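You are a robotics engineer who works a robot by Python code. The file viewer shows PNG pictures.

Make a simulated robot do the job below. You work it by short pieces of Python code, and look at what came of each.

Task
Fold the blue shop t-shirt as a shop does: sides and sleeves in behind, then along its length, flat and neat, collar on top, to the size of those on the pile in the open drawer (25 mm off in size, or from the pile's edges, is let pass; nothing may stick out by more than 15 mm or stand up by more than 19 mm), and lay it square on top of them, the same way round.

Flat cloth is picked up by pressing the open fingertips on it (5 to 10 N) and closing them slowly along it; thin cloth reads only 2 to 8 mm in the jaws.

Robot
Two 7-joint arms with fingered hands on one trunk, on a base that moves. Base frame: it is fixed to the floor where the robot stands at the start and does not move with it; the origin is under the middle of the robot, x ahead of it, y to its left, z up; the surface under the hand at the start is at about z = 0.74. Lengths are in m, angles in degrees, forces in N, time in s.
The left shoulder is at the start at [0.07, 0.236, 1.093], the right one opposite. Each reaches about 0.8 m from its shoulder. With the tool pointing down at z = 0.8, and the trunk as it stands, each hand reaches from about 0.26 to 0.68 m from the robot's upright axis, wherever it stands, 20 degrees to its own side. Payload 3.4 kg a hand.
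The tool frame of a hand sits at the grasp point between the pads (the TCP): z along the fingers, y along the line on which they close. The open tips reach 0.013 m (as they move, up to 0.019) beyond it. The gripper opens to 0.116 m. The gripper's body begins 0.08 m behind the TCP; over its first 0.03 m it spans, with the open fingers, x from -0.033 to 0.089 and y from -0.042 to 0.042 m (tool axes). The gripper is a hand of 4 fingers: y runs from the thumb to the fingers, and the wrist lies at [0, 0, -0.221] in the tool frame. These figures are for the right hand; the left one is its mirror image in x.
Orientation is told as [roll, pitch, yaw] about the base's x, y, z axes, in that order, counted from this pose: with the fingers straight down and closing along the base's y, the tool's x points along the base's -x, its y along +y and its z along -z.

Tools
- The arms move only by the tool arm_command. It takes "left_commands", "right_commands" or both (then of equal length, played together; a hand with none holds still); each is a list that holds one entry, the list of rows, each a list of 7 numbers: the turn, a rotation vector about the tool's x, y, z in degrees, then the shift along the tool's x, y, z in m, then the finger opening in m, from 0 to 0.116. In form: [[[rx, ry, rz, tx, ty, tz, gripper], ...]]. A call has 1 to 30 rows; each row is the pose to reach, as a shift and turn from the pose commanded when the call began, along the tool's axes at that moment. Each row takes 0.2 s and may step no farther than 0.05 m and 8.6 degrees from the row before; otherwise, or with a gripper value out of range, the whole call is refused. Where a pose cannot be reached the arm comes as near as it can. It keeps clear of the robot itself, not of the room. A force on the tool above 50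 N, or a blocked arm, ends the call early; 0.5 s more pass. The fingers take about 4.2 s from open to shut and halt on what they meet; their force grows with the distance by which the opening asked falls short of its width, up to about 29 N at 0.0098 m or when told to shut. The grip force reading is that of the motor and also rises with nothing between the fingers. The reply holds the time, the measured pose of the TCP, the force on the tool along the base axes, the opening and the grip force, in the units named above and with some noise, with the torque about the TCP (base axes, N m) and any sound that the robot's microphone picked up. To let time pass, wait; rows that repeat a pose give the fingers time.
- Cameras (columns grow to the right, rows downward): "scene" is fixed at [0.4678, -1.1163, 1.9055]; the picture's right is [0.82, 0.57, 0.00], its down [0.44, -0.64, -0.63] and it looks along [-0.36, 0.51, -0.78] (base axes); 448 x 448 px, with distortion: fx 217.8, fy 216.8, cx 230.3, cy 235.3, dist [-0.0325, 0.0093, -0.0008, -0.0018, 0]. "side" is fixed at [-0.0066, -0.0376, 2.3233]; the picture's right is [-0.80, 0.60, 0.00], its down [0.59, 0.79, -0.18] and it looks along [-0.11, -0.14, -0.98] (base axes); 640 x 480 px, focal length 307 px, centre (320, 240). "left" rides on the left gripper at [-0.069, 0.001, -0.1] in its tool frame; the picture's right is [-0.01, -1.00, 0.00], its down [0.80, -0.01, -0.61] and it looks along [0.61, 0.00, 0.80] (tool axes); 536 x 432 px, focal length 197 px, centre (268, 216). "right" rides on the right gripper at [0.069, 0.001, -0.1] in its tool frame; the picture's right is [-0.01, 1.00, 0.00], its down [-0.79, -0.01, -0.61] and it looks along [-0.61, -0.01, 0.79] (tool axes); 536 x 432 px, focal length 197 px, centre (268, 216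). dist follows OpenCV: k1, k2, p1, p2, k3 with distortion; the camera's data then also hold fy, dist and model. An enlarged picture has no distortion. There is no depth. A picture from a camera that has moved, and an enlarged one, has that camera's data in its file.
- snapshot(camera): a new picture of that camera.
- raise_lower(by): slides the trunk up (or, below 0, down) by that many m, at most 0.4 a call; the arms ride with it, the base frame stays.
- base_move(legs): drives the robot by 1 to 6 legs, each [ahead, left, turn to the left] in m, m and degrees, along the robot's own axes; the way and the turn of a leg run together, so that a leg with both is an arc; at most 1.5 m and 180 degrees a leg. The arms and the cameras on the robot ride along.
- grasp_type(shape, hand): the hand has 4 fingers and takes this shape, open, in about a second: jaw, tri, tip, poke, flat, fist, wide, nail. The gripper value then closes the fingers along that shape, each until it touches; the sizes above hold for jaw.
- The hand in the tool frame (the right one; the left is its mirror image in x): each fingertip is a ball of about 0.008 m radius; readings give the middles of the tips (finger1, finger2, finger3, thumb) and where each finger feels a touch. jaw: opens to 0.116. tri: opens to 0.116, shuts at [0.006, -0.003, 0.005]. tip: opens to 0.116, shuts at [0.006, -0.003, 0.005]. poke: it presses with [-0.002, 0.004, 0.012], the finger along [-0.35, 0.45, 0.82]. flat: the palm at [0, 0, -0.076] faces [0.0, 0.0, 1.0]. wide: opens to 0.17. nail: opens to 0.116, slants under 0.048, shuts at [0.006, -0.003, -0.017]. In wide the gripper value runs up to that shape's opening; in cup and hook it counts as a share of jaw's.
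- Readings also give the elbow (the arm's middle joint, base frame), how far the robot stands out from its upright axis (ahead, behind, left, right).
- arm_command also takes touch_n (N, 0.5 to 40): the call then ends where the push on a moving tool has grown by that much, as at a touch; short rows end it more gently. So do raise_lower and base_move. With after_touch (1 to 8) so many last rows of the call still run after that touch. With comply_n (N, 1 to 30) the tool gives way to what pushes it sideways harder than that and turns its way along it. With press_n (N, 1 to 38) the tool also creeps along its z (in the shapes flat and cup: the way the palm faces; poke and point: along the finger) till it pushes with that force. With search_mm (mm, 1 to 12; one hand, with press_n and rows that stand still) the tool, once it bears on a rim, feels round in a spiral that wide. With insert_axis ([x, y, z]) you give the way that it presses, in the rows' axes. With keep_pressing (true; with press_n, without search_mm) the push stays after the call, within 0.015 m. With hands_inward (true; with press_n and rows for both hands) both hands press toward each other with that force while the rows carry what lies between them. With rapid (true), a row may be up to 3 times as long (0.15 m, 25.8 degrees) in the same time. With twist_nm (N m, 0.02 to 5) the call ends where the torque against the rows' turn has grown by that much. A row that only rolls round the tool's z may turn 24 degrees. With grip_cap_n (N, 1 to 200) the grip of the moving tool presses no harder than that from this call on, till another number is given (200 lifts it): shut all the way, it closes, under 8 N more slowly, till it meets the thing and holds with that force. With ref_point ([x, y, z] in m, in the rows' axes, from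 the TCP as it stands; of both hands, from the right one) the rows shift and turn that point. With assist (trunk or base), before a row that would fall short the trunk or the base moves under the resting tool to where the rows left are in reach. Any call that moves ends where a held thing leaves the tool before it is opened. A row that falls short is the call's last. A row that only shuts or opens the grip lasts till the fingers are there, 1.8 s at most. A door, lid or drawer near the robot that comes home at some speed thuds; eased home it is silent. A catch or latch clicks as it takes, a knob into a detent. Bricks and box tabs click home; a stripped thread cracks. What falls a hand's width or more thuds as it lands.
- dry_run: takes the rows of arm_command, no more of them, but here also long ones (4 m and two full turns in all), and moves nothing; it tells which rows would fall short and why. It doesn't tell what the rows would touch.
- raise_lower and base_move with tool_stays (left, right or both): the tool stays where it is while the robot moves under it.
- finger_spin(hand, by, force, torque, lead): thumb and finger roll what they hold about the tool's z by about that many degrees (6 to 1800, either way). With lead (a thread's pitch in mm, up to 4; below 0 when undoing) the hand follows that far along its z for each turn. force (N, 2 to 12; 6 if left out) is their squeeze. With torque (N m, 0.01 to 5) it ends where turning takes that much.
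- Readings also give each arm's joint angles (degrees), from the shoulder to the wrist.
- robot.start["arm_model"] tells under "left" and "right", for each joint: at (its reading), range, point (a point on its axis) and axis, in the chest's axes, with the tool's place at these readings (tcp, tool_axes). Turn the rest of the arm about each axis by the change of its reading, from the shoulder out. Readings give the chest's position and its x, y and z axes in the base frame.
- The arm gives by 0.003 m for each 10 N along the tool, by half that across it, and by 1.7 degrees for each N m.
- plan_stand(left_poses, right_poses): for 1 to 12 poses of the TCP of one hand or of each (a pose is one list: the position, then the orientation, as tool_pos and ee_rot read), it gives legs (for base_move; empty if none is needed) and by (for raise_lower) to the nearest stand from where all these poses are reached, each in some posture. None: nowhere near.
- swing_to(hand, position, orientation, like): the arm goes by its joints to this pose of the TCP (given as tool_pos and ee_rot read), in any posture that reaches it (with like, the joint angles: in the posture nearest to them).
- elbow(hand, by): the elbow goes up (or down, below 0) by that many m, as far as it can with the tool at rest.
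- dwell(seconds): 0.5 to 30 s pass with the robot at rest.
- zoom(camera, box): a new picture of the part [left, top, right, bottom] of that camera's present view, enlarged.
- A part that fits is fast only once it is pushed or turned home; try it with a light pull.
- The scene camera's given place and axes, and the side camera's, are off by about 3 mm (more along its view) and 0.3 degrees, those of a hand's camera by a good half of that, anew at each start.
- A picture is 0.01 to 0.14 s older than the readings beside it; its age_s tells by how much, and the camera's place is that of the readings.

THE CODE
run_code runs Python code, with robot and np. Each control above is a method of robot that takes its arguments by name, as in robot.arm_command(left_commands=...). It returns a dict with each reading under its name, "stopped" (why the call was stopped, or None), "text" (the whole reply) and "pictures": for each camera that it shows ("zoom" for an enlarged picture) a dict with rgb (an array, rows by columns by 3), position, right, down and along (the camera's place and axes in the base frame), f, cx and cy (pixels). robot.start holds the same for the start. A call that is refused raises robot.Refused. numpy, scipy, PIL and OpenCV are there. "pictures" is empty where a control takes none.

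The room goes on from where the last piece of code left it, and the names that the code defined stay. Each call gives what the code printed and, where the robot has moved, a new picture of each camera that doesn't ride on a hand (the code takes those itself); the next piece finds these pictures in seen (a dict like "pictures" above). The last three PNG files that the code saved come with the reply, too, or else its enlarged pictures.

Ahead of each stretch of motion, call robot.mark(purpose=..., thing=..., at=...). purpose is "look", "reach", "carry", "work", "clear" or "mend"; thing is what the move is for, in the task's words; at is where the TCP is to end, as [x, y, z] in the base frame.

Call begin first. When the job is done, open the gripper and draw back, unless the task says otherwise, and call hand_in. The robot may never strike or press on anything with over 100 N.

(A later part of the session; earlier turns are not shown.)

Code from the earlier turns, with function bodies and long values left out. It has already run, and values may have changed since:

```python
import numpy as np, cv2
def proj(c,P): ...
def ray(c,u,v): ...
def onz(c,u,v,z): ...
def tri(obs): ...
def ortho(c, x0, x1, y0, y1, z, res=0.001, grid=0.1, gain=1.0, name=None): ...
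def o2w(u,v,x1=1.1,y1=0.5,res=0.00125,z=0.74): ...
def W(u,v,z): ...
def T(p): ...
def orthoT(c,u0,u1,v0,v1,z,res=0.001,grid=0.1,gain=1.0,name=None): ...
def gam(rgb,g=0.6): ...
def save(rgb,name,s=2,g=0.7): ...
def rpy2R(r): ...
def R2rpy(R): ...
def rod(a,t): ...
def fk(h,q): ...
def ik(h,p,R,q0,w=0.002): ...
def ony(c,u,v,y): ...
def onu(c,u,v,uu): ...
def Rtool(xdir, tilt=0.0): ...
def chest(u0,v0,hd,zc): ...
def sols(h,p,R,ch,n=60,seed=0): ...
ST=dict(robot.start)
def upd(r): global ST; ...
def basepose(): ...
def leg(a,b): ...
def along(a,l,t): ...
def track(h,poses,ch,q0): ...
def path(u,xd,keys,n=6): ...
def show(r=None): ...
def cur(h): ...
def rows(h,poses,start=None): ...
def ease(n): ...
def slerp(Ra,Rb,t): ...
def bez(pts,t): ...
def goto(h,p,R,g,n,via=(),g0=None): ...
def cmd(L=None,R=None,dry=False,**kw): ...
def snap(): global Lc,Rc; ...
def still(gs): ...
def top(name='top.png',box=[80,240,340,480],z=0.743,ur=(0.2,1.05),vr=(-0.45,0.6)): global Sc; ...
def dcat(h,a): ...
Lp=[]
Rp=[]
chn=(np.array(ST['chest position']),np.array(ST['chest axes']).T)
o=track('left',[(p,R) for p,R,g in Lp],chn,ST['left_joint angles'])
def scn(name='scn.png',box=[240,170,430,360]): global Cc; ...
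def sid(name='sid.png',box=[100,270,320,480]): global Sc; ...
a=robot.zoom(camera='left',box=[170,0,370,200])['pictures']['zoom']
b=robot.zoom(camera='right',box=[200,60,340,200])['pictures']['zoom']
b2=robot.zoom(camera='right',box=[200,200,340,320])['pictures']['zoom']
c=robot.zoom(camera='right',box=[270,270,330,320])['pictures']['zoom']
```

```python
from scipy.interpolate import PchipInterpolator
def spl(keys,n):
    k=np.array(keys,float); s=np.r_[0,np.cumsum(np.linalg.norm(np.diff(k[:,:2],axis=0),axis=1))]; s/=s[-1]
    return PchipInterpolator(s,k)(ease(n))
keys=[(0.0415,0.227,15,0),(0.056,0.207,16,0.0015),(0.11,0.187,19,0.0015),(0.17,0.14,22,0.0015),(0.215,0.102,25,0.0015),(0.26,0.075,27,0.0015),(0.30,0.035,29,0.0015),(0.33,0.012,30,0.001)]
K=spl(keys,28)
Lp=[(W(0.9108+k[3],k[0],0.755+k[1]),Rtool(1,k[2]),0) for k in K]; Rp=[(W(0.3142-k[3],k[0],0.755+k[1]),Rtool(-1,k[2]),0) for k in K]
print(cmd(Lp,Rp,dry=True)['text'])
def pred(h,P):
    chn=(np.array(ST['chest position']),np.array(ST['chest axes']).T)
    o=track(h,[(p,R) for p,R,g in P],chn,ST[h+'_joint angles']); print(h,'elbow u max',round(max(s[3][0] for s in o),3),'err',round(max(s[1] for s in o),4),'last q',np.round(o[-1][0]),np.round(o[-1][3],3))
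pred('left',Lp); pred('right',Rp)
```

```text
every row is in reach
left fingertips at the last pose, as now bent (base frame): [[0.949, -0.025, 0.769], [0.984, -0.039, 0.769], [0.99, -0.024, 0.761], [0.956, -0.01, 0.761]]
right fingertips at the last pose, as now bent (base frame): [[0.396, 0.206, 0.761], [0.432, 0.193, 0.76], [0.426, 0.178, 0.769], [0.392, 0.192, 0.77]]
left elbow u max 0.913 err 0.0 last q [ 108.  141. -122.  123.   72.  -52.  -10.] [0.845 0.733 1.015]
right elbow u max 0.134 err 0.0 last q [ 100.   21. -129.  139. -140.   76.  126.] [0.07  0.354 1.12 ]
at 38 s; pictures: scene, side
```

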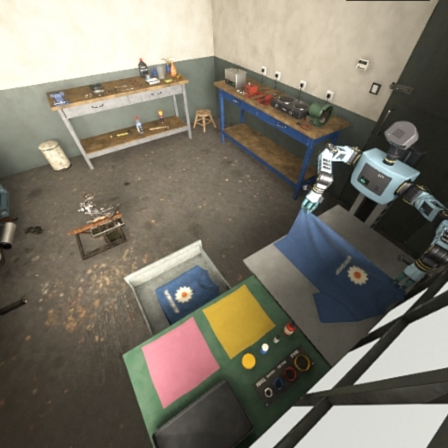

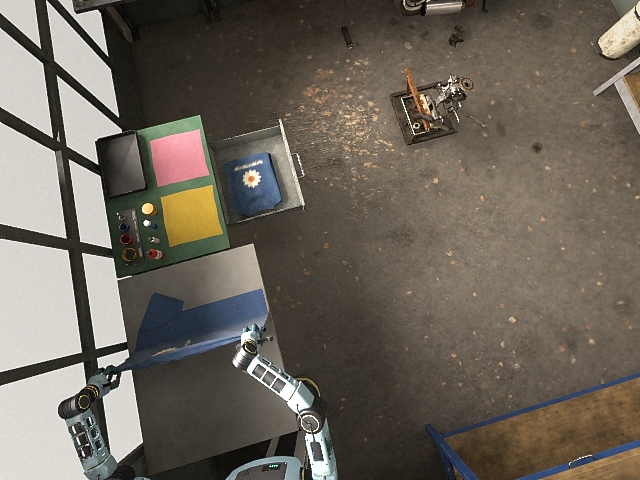

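```python
robot.mark(purpose='work',thing='blue shop t-shirt',at=[float(x) for x in W(0.912,0.325,0.767)])
K=spl(keys[:5],18)
Lp=[(W(0.9108+k[3],k[0],0.755+k[1]),Rtool(1,k[2]),0) for k in K]; Rp=[(W(0.3142-k[3],k[0],0.755+k[1]),Rtool(-1,k[2]),0) for k in K]
r=cmd(Lp,Rp); show()
snap(); save(np.hstack([Lc['rgb'],Rc['rgb']]),'lr.png',1.5,0.6); scn(); sid()
```

```text
t 41.6 stopped None base [  0.405   0.657 -94.8  ] chest z 1.0925 out [0.49, 0.26, 0.58, 0.4]
left T [0.9126 0.2155 0.8573] rot [25.0, 0.2, 158.7] F [-0.8  0.1 -0.1] w 0.0116 gf 28.8 elb [0.904 0.615 1.05 ] q [ 114.  113. -112.  110.   79.  -68.    4.]
right T [0.3132 0.2148 0.8573] rot [-24.8, 0.1, -21.6] F [ 1.1 -1.   0.1] w 0.0129 gf 29.1 elb [0.046 0.382 1.189] q [ 115.   26. -120.  121. -106.   62.   94.]
at 42 s; pictures: scene, side, lr.png, scn.png, sid.png
```

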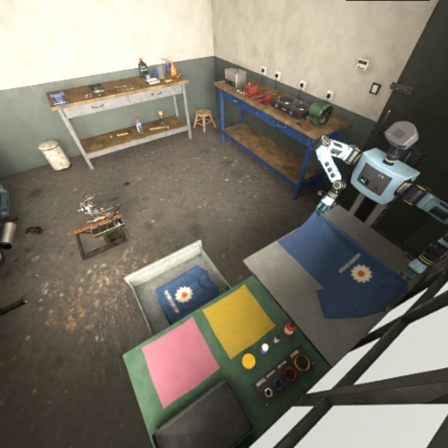

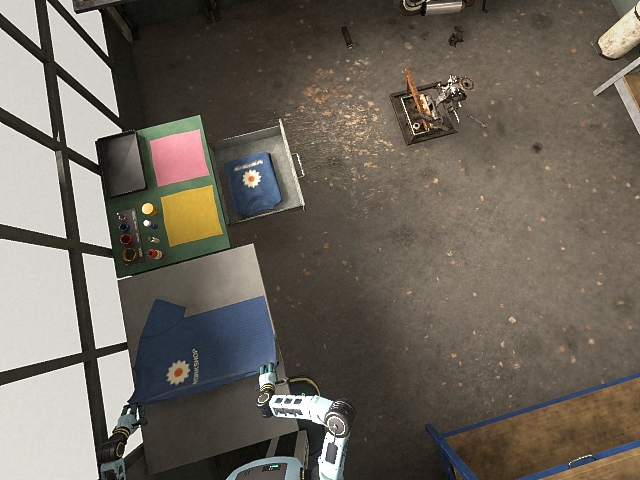

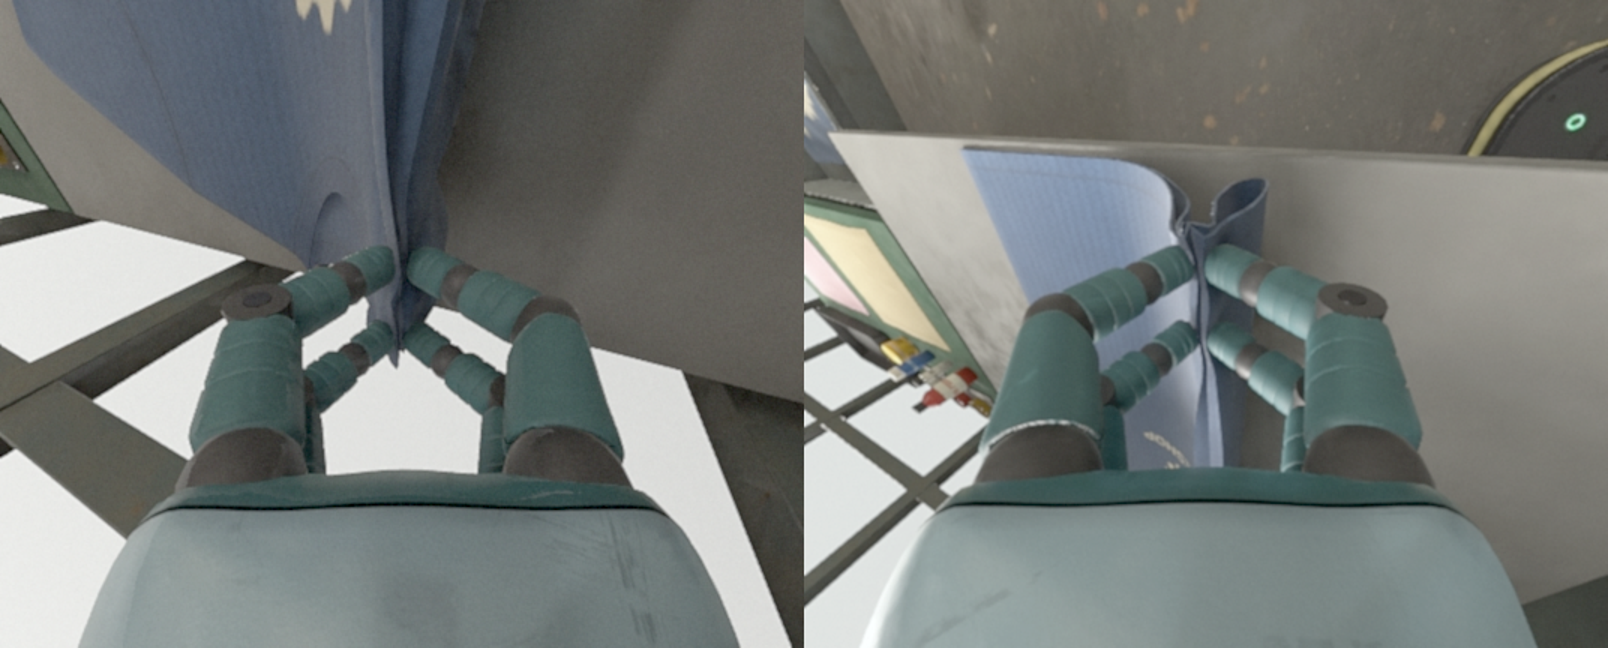

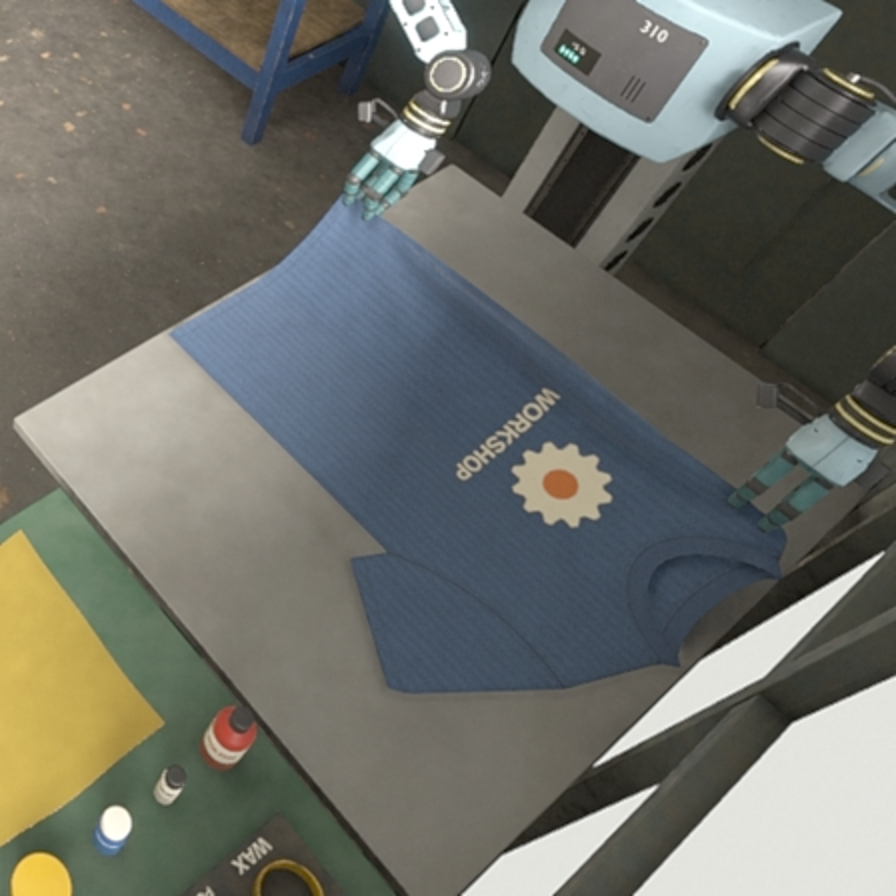

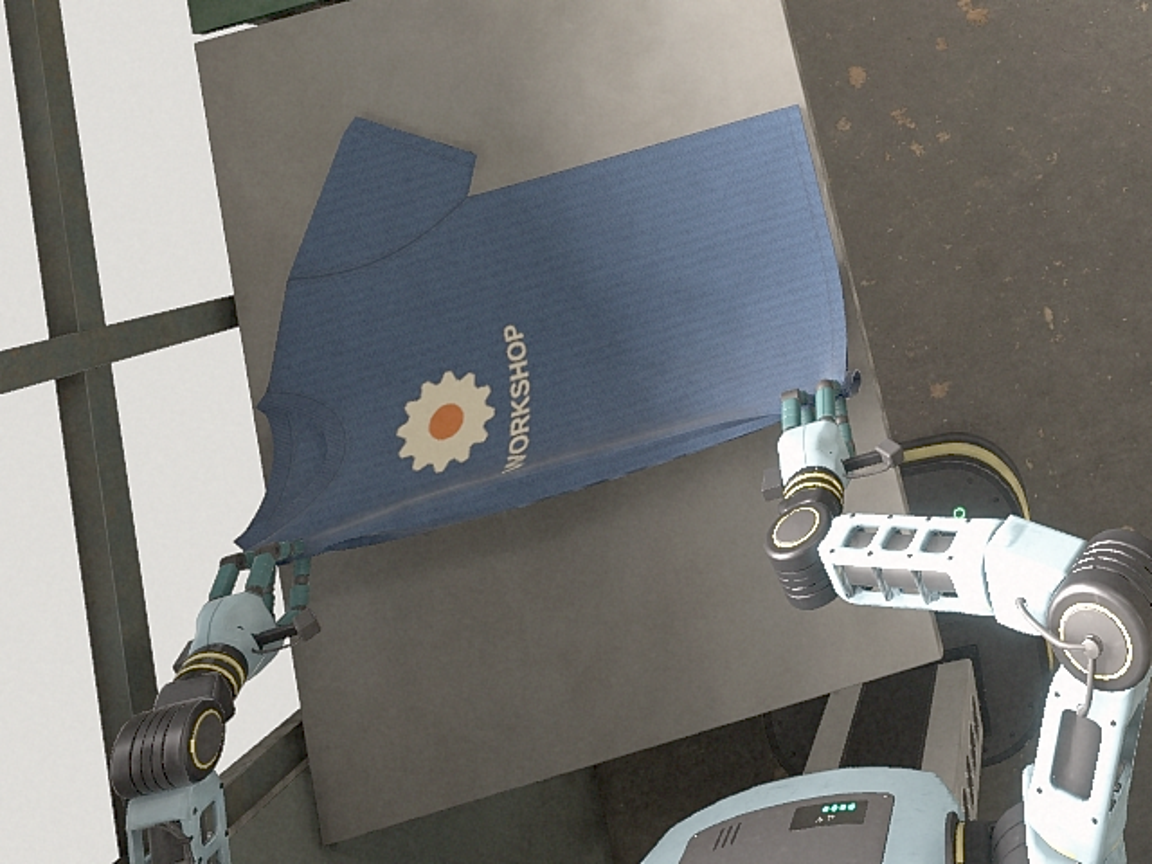

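```python
k2=[(0.215,0.102,25,0.0015),(0.255,0.08,27,0.0015),(0.295,0.04,29,0.0015),(0.325,0.012,30,0.001)]
K=spl(k2,12)
Lp=[(W(0.9108+k[3],k[0],0.755+k[1]),Rtool(1,k[2]),0) for k in K]; Rp=[(W(0.3142-k[3],k[0],0.755+k[1]),Rtool(-1,k[2]),0) for k in K]
r=cmd(Lp,Rp); show()
snap(); save(np.hstack([Lc['rgb'],Rc['rgb']]),'lr.png',1.5,0.6); scn(); top();
```

```text
t 44.9 stopped None base [  0.405   0.657 -94.8  ] chest z 1.0928 out [0.4, 0.26, 0.56, 0.38]
left T [0.9107 0.3256 0.7666] rot [29.9, -0.1, 158.8] F [-0.6  0.1  0.3] w 0.0116 gf 29.1 elb [0.857 0.725 1.046] q [ 100.  136. -120.  122.   74.  -45.   -6.]
right T [0.3125 0.3253 0.7661] rot [-29.9, 0.0, -21.2] F [ 1.4 -0.8  0.3] w 0.0129 gf 29.2 elb [0.075 0.353 1.132] q [ 102.   19. -131.  138. -139.   73.  128.]
at 46 s; pictures: scene, side, lr.png, scn.png, top.png
```

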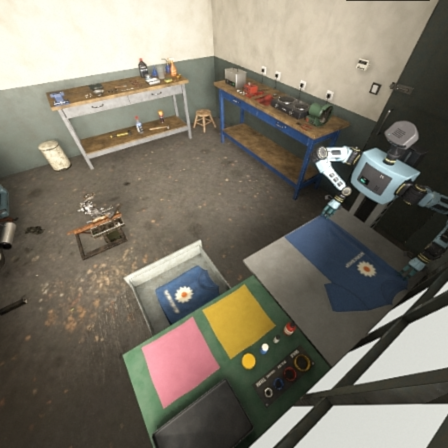

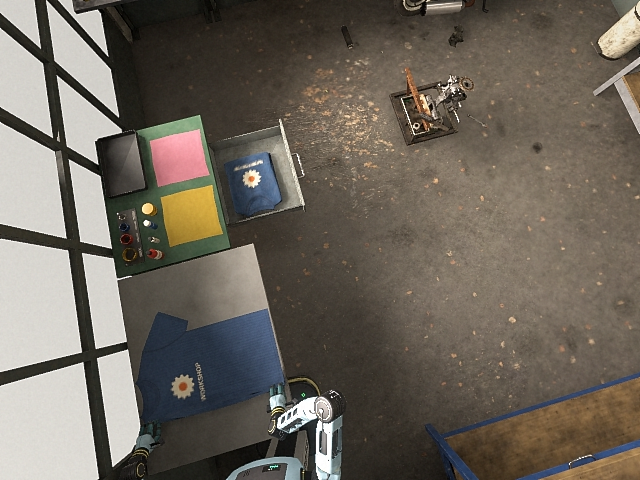

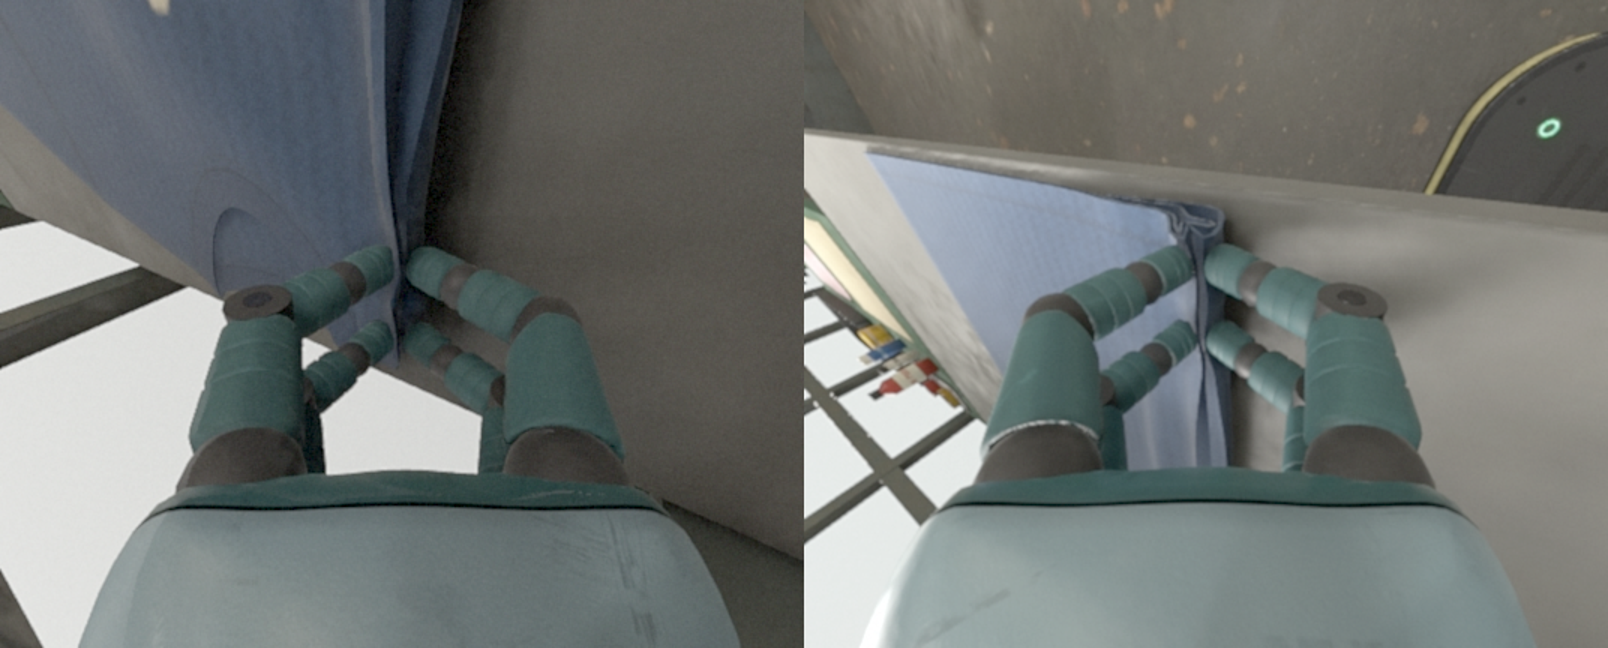

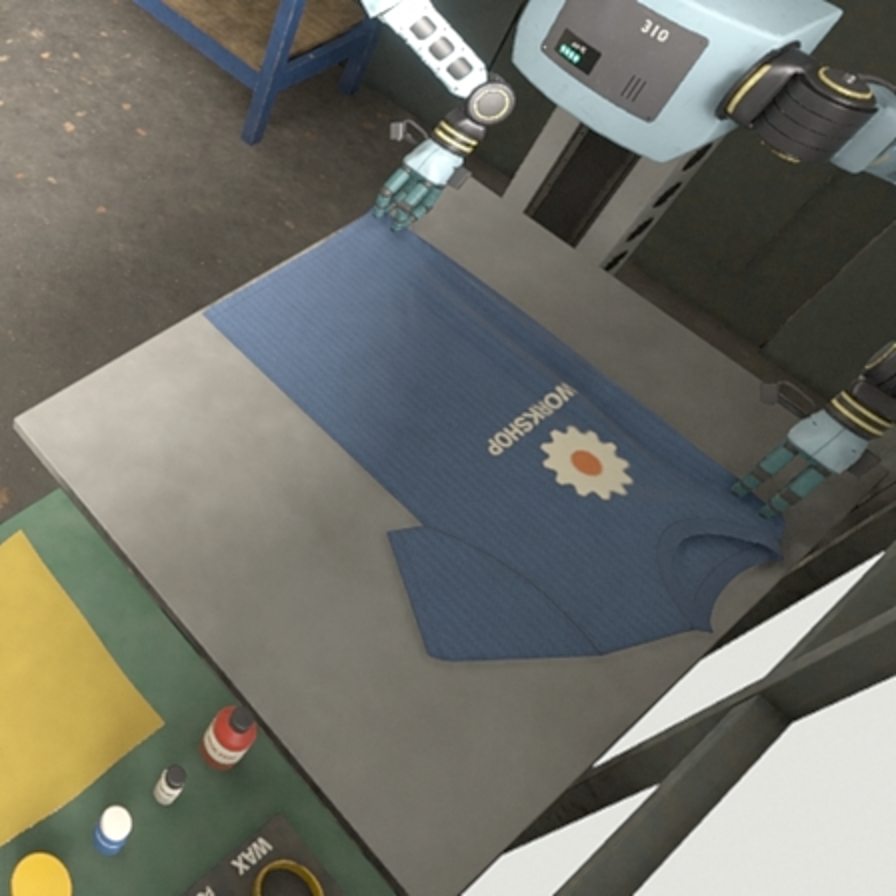

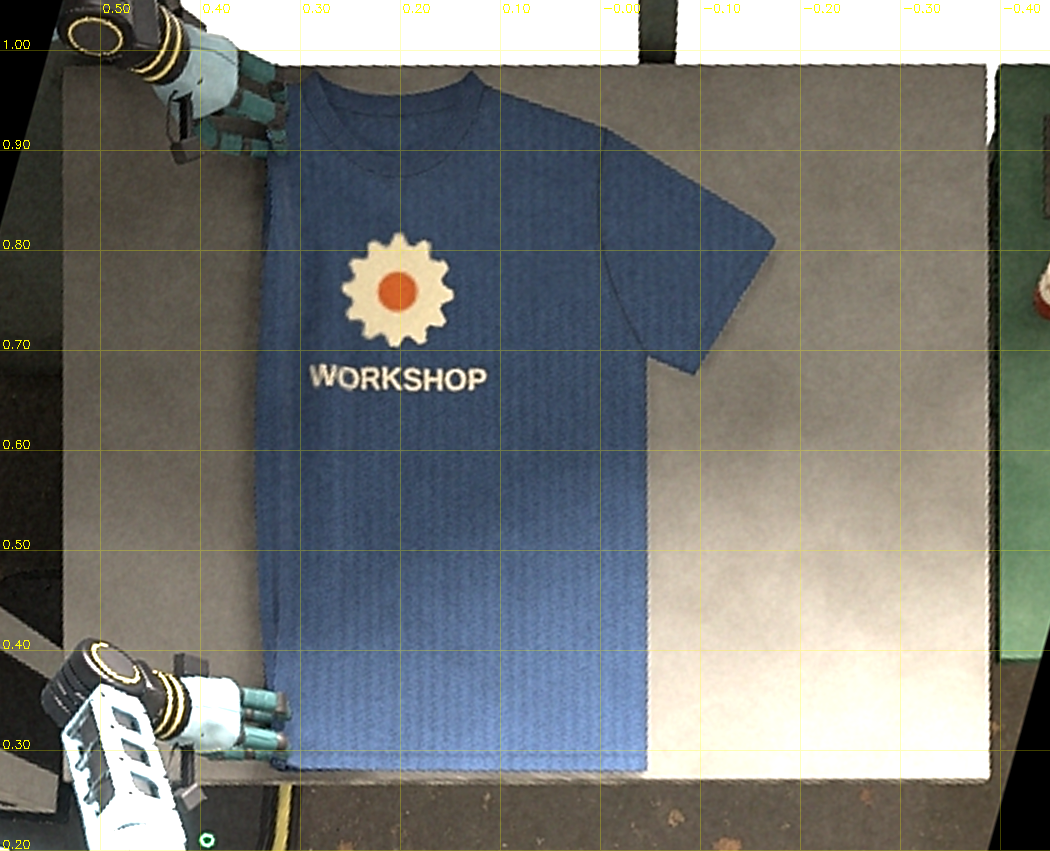

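```python
robot.mark(purpose='clear',thing='blue shop t-shirt',at=[float(x) for x in W(0.905,0.325,0.85)])
def both(K,uL,uR):
    return [(W(uL,k[0],k[1]),Rtool(1,k[2]),k[3]) for k in K],[(W(uR,k[0],k[1]),Rtool(-1,k[2]),k[3]) for k in K]
K=[(0.326,0.767,30,0.018),(0.3265,0.768,30,0.024),(0.327,0.769,29,0.030),(0.328,0.770,28,0.036),(0.329,0.771,27,0.042),(0.33,0.772,26,0.048),(0.332,0.774,24,0.054),(0.334,0.778,22,0.056),(0.336,0.786,20,0.056),(0.336,0.80,17,0.056),(0.332,0.818,13,0.056),(0.325,0.835,9,0.056),(0.315,0.845,6,0.056)]
Lp,Rp=both(K,0.9105,0.314)
pred('left',Lp); pred('right',Rp)
r=cmd(Lp,Rp); show()
snap(); save(np.hstack([Lc['rgb'],Rc['rgb']]),'lr.png',1.5,0.6); scn(); top();
```

```text
left elbow u max 0.904 err 0.0 last q [  98.  117. -100.  115.   85.  -83.    4.] [0.904 0.643 1.074]
right elbow u max 0.078 err 0.0 last q [ 112.   30. -115.  127.  -89.   68.   88.] [0.033 0.386 1.174]
t 50.4 stopped None base [  0.405   0.657 -94.8  ] chest z 1.0935 out [0.41, 0.26, 0.58, 0.42]
left T [0.911  0.3149 0.8455] rot [6.3, -0.2, 158.9] F [ 0.4  0.4 -0.6] w 0.0548 gf 0.1 elb [0.9   0.645 1.089] q [ 91. 117. -96. 116.  87. -80.   4.]
right T [0.3141 0.3157 0.8453] rot [-6.0, -0.2, -21.3] F [-1.   0.5 -0.3] w 0.0554 gf 0.0 elb [0.032 0.385 1.179] q [ 113.   30. -116.  128.  -89.   67.   89.]
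at 50 s; pictures: scene, side, lr.png, scn.png, top.png
```

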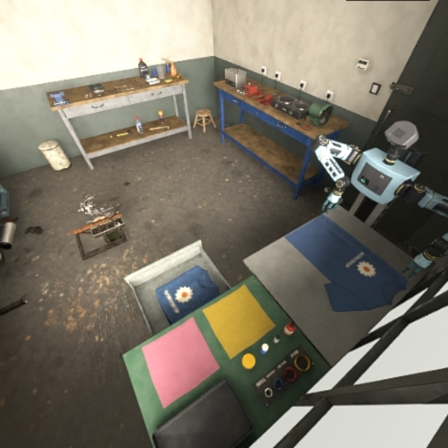

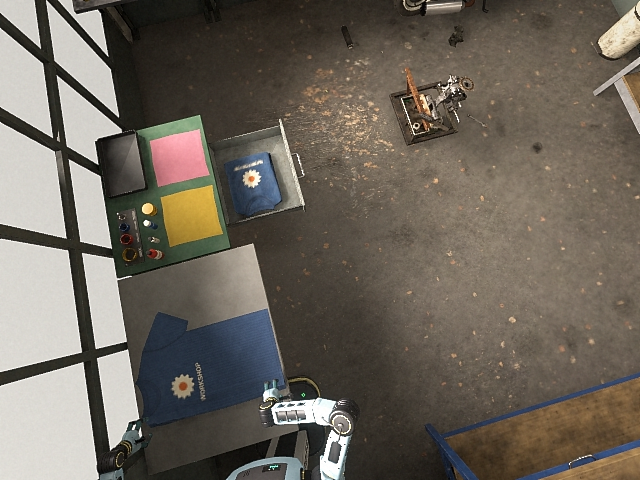

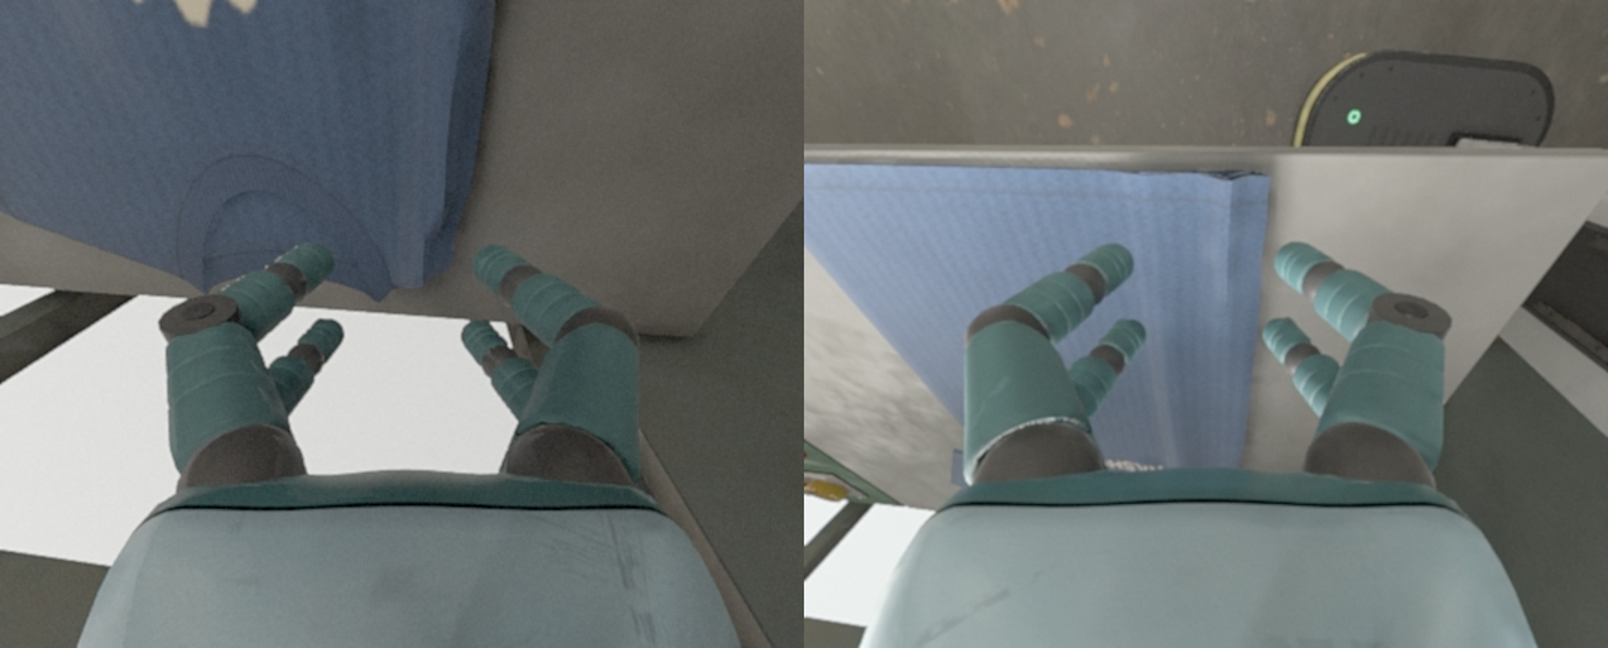

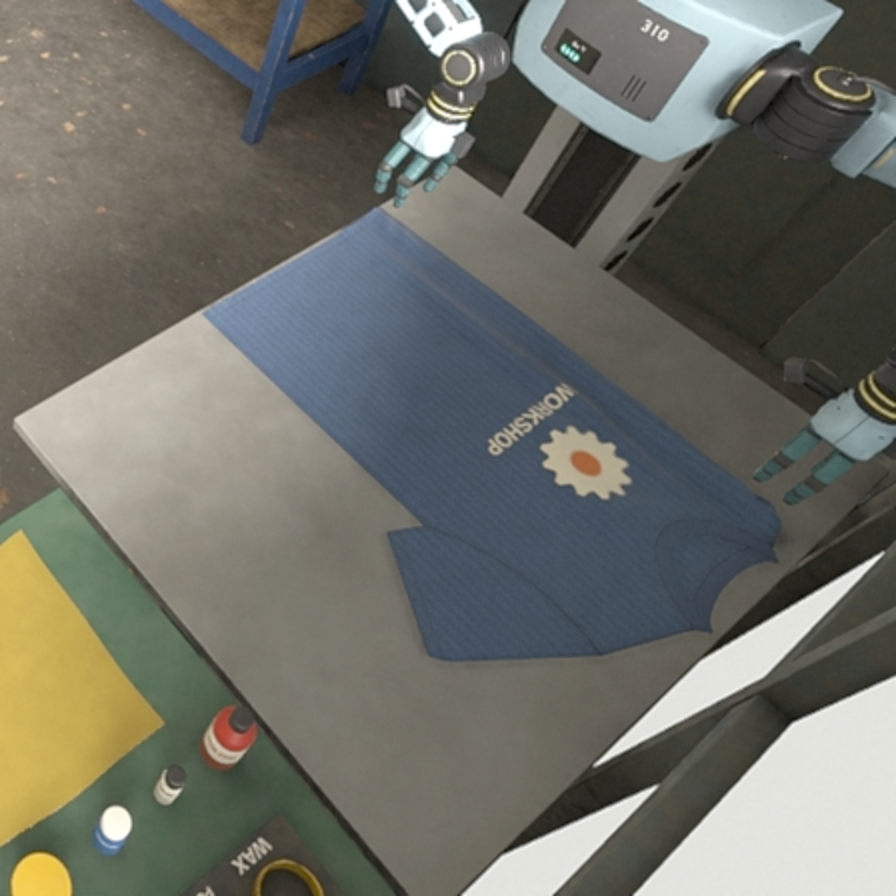

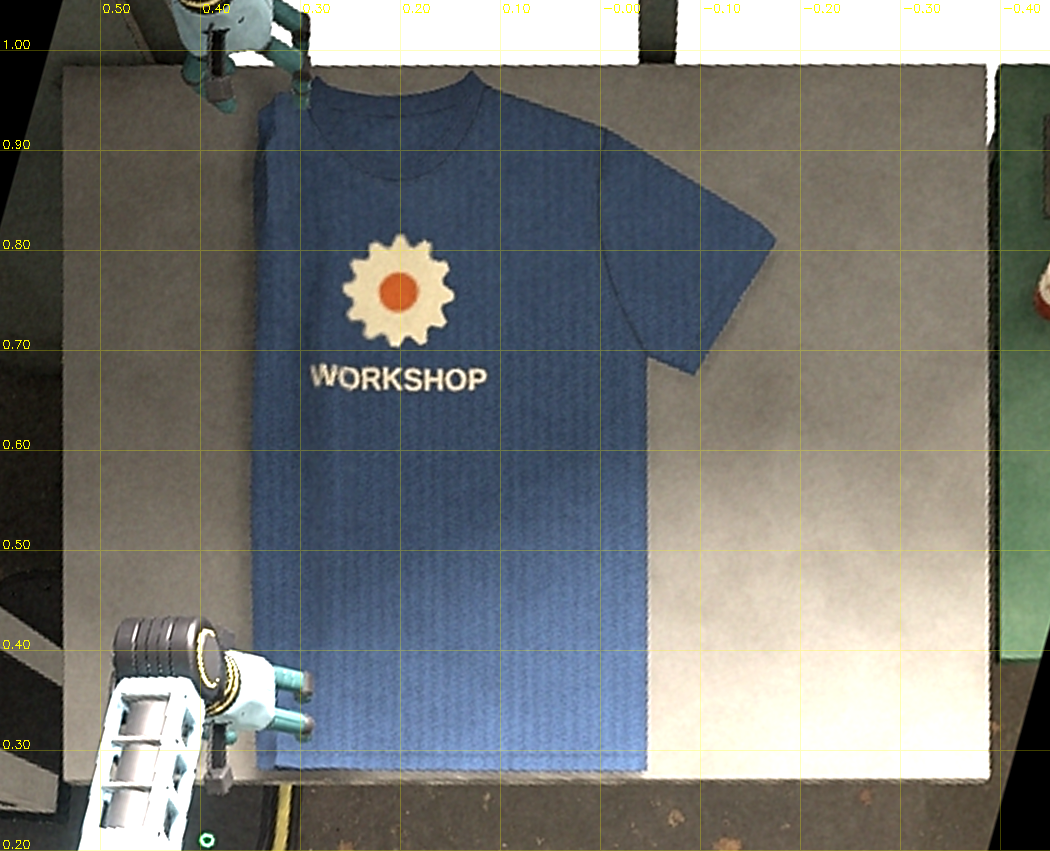

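```python
a=robot.zoom(camera='left',box=[230,90,370,220])['pictures']['zoom']; save(a['rgb'],'l.png',1.6,0.5)
b=robot.zoom(camera='right',box=[190,85,330,185])['pictures']['zoom']; save(b['rgb'],'r.png',1.8,0.8)
c=robot.zoom(camera='side',box=[130,380,230,440])['pictures']['zoom']; save(c['rgb'],'s.png',1.8,0.5)
```

```text
at 50 s; pictures: l.png, r.png, s.png
```

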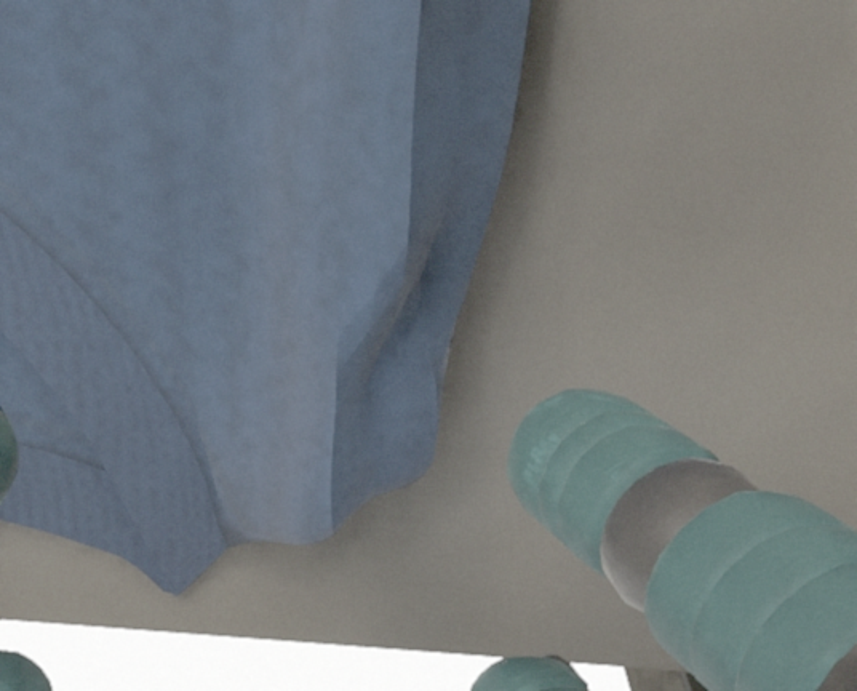

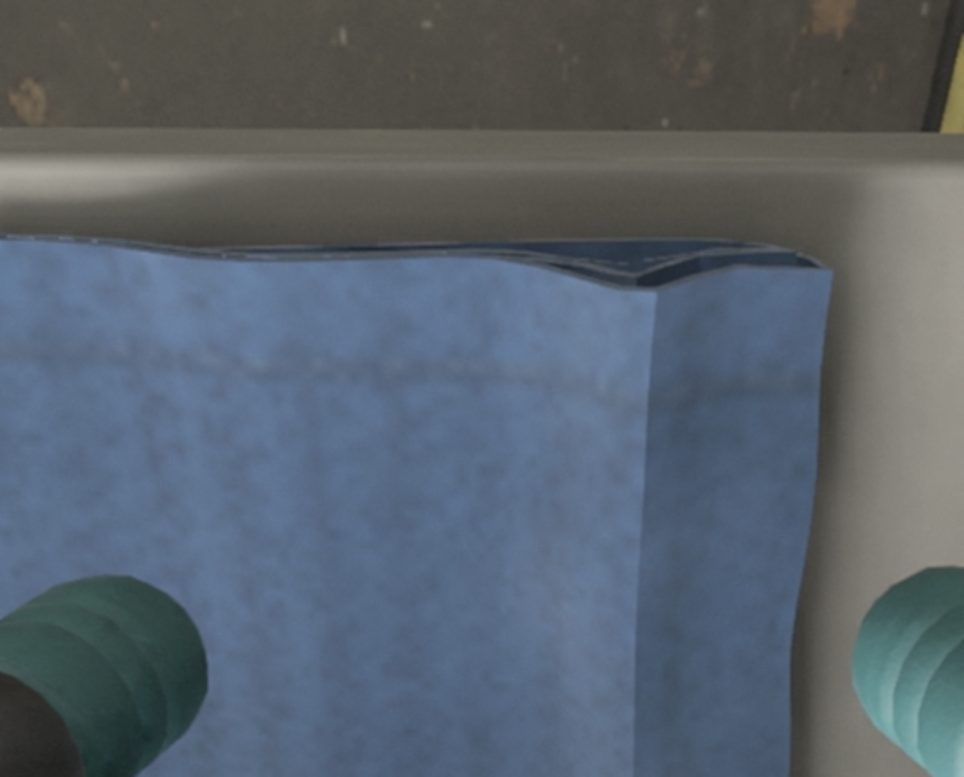

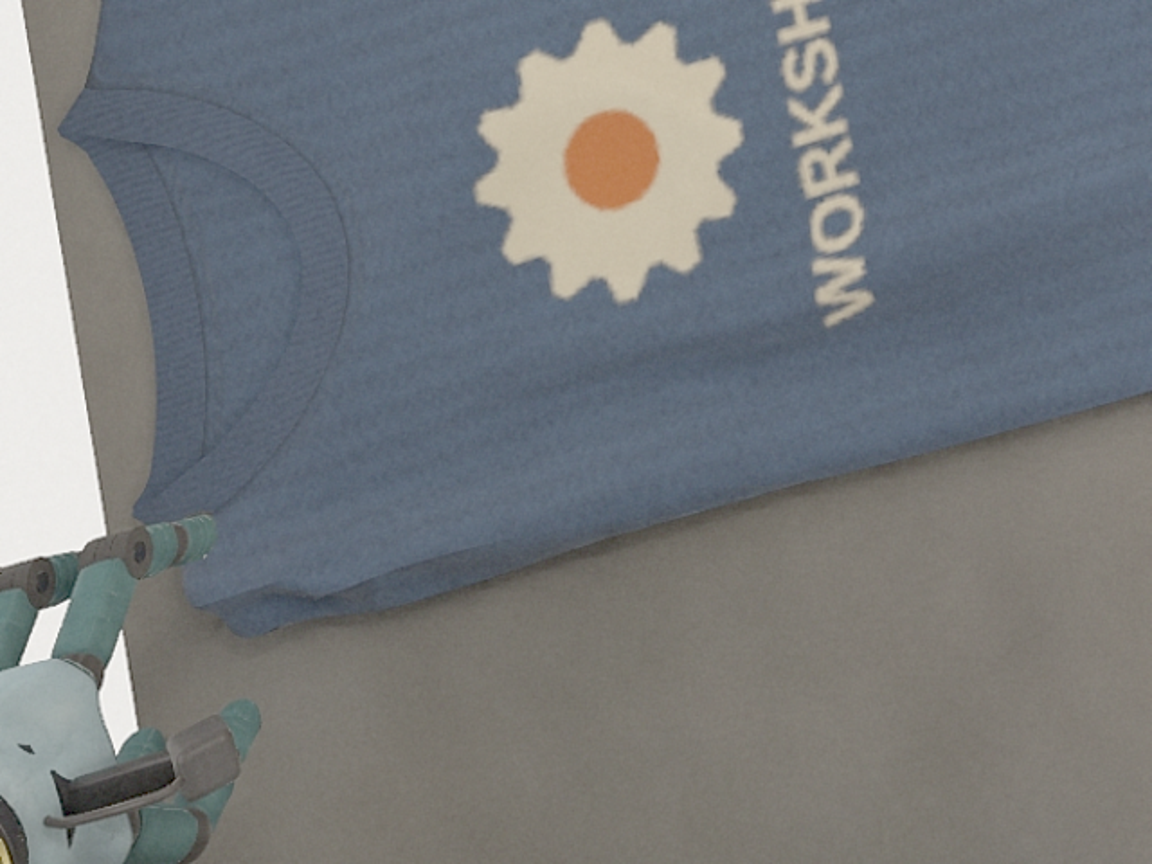

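```python
for nm,p1,p2 in [('ridge',(330,537),(195,607)),('corner',(428,474),(248,635)),('collar tip',(175,595),(135,515))]:
    p,e=tri([(a,p1[0]/1.6,p1[1]/1.6),(c,p2[0]/1.8,p2[1]/1.8)]); print(nm,T(p),np.round(e,4))
p,e=tri([(Lc,205/1.5,293/1.5),(c,60/1.8,131/1.8)]); print('far tip',T(p),np.round(e,4))
for px in [(30,237),(300,262),(655,291),(745,266),(832,270),(700,240)]:
    print(px,onu(b,px[0]/1.8,px[1]/1.8,0.2825))
print(T(b['position']))
```

```text
ridge [0.9459 0.3208 0.7627] [0.0019 0.0019]
corner [0.9419 0.3414 0.7388] [0.003 0.003]
collar tip [0.9754 0.2847 0.743 ] [0.0018 0.0018]
far tip [0.9805 0.1294 0.7418] [0.0007 0.0007]
(30, 237) [0.2825 0.2322 0.7412]
(300, 262) [0.2825 0.2748 0.7554]
(655, 291) [0.2825 0.3215 0.769 ]
(745, 266) [0.2825 0.3324 0.7543]
(832, 270) [0.2825 0.3432 0.7559]
(700, 240) [0.2825 0.3265 0.7378]
[0.2456 0.3267 0.9456]
at 50 s; pictures: none, as the robot has not moved
```

```python
robot.mark(purpose='work',thing='blue shop t-shirt',at=[float(x) for x in W(0.915,0.358,0.757)])
Lp=goto('left',W(0.915,0.358,0.762),Rtool(1),0.056,8,via=[W(0.915,0.358,0.82),W(0.915,0.358,0.79)])
Rp=goto('right',W(0.313,0.357,0.762),Rtool(-1),0.056,8,via=[W(0.313,0.357,0.82),W(0.313,0.357,0.79)])
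pred('left',Lp)
r=cmd(Lp,Rp,touch_n=None) if False else cmd(Lp,Rp); show()
r=upd(robot.arm_command(left_commands=still([0.056]*5),right_commands=still([0.056]*5),press_n=8)); show()
snap(); save(np.hstack([Lc['rgb'],Rc['rgb']]),'lr0.png',1.5,0.6)
robot.mark(purpose='reach',thing='blue shop t-shirt',at=[float(x) for x in W(0.908,0.31,0.83)])
Lp=goto('left',W(0.908,0.315,0.835),Rtool(1),0.044,7,via=[W(0.915,0.358,0.80)],g0=0.056)
Rp=goto('right',W(0.315,0.315,0.835),Rtool(-1),0.044,7,via=[W(0.313,0.357,0.80)],g0=0.056)
r=cmd(Lp,Rp); show()
a=robot.zoom(camera='left',box=[230,90,370,220])['pictures']['zoom']; 
b=robot.zoom(camera='right',box=[200,85,340,215])['pictures']['zoom']; save(np.hstack([gam(a['rgb'],0.65),b['rgb']]),'r.png',1.5,0.8)
c=robot.zoom(camera='side',box=[130,380,230,440])['pictures']['zoom']; save(c['rgb'],'s.png',1.8,0.5)
```

```text
left elbow u max 0.904 err 0.0 last q [  87.  116. -108.  114.   83.  -70.    3.] [0.904 0.643 1.089]
t 52.5 stopped None base [  0.405   0.657 -94.8  ] chest z 1.0934 out [0.38, 0.26, 0.58, 0.4]
left T [0.9153 0.3579 0.7622] rot [-0.2, 0.2, 158.5] F [0.1 0.1 0.4] w 0.0548 gf 0.1 elb [0.901 0.644 1.09 ] q [  87.  117. -108.  114.   82.  -71.    3.]
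right T [0.3123 0.3558 0.7617] rot [-0.4, 0.3, -21.3] F [-0.7  0.4  0.3] w 0.0554 gf 0.1 elb [0.049 0.365 1.137] q [ 103.   25. -124.  127.  -98.   60.   95.]
t 54.1 stopped None base [  0.405   0.657 -94.8  ] chest z 1.0934 out [0.38, 0.26, 0.58, 0.4]
left T [0.9152 0.3583 0.7564] rot [0.3, 0.1, 158.5] F [1.9 0.9 7.6] w 0.0551 gf 0.0 elb [0.901 0.643 1.09 ] q [  87.  116. -109.  113.   82.  -69.    3.]
right T [0.3122 0.356  0.7563] rot [-0.8, 0.3, -21.3] F [-0.1  0.3  5.3] w 0.0554 gf 0.0 elb [0.051 0.363 1.134] q [ 103.   25. -125.  126.  -99.   60.   96.]
t 56.1 stopped None base [  0.405   0.657 -94.8  ] chest z 1.0933 out [0.42, 0.26, 0.58, 0.41]
left T [0.9082 0.3144 0.8326] rot [-0.3, 0.1, 158.5] F [ 0.3  0.4 -0.3] w 0.0446 gf 0.1 elb [0.907 0.618 1.093] q [ 88. 111. -96. 112.  88. -83.   5.]
right T [0.3154 0.3141 0.8333] rot [0.7, -0.4, -21.3] F [-0.5 -0.3  0.3] w 0.0442 gf 0.0 elb [0.036 0.379 1.164] q [ 109.   29. -115.  122.  -83.   68.   82.]
at 56 s; pictures: scene, side, lr0.png, r.png, s.png
```

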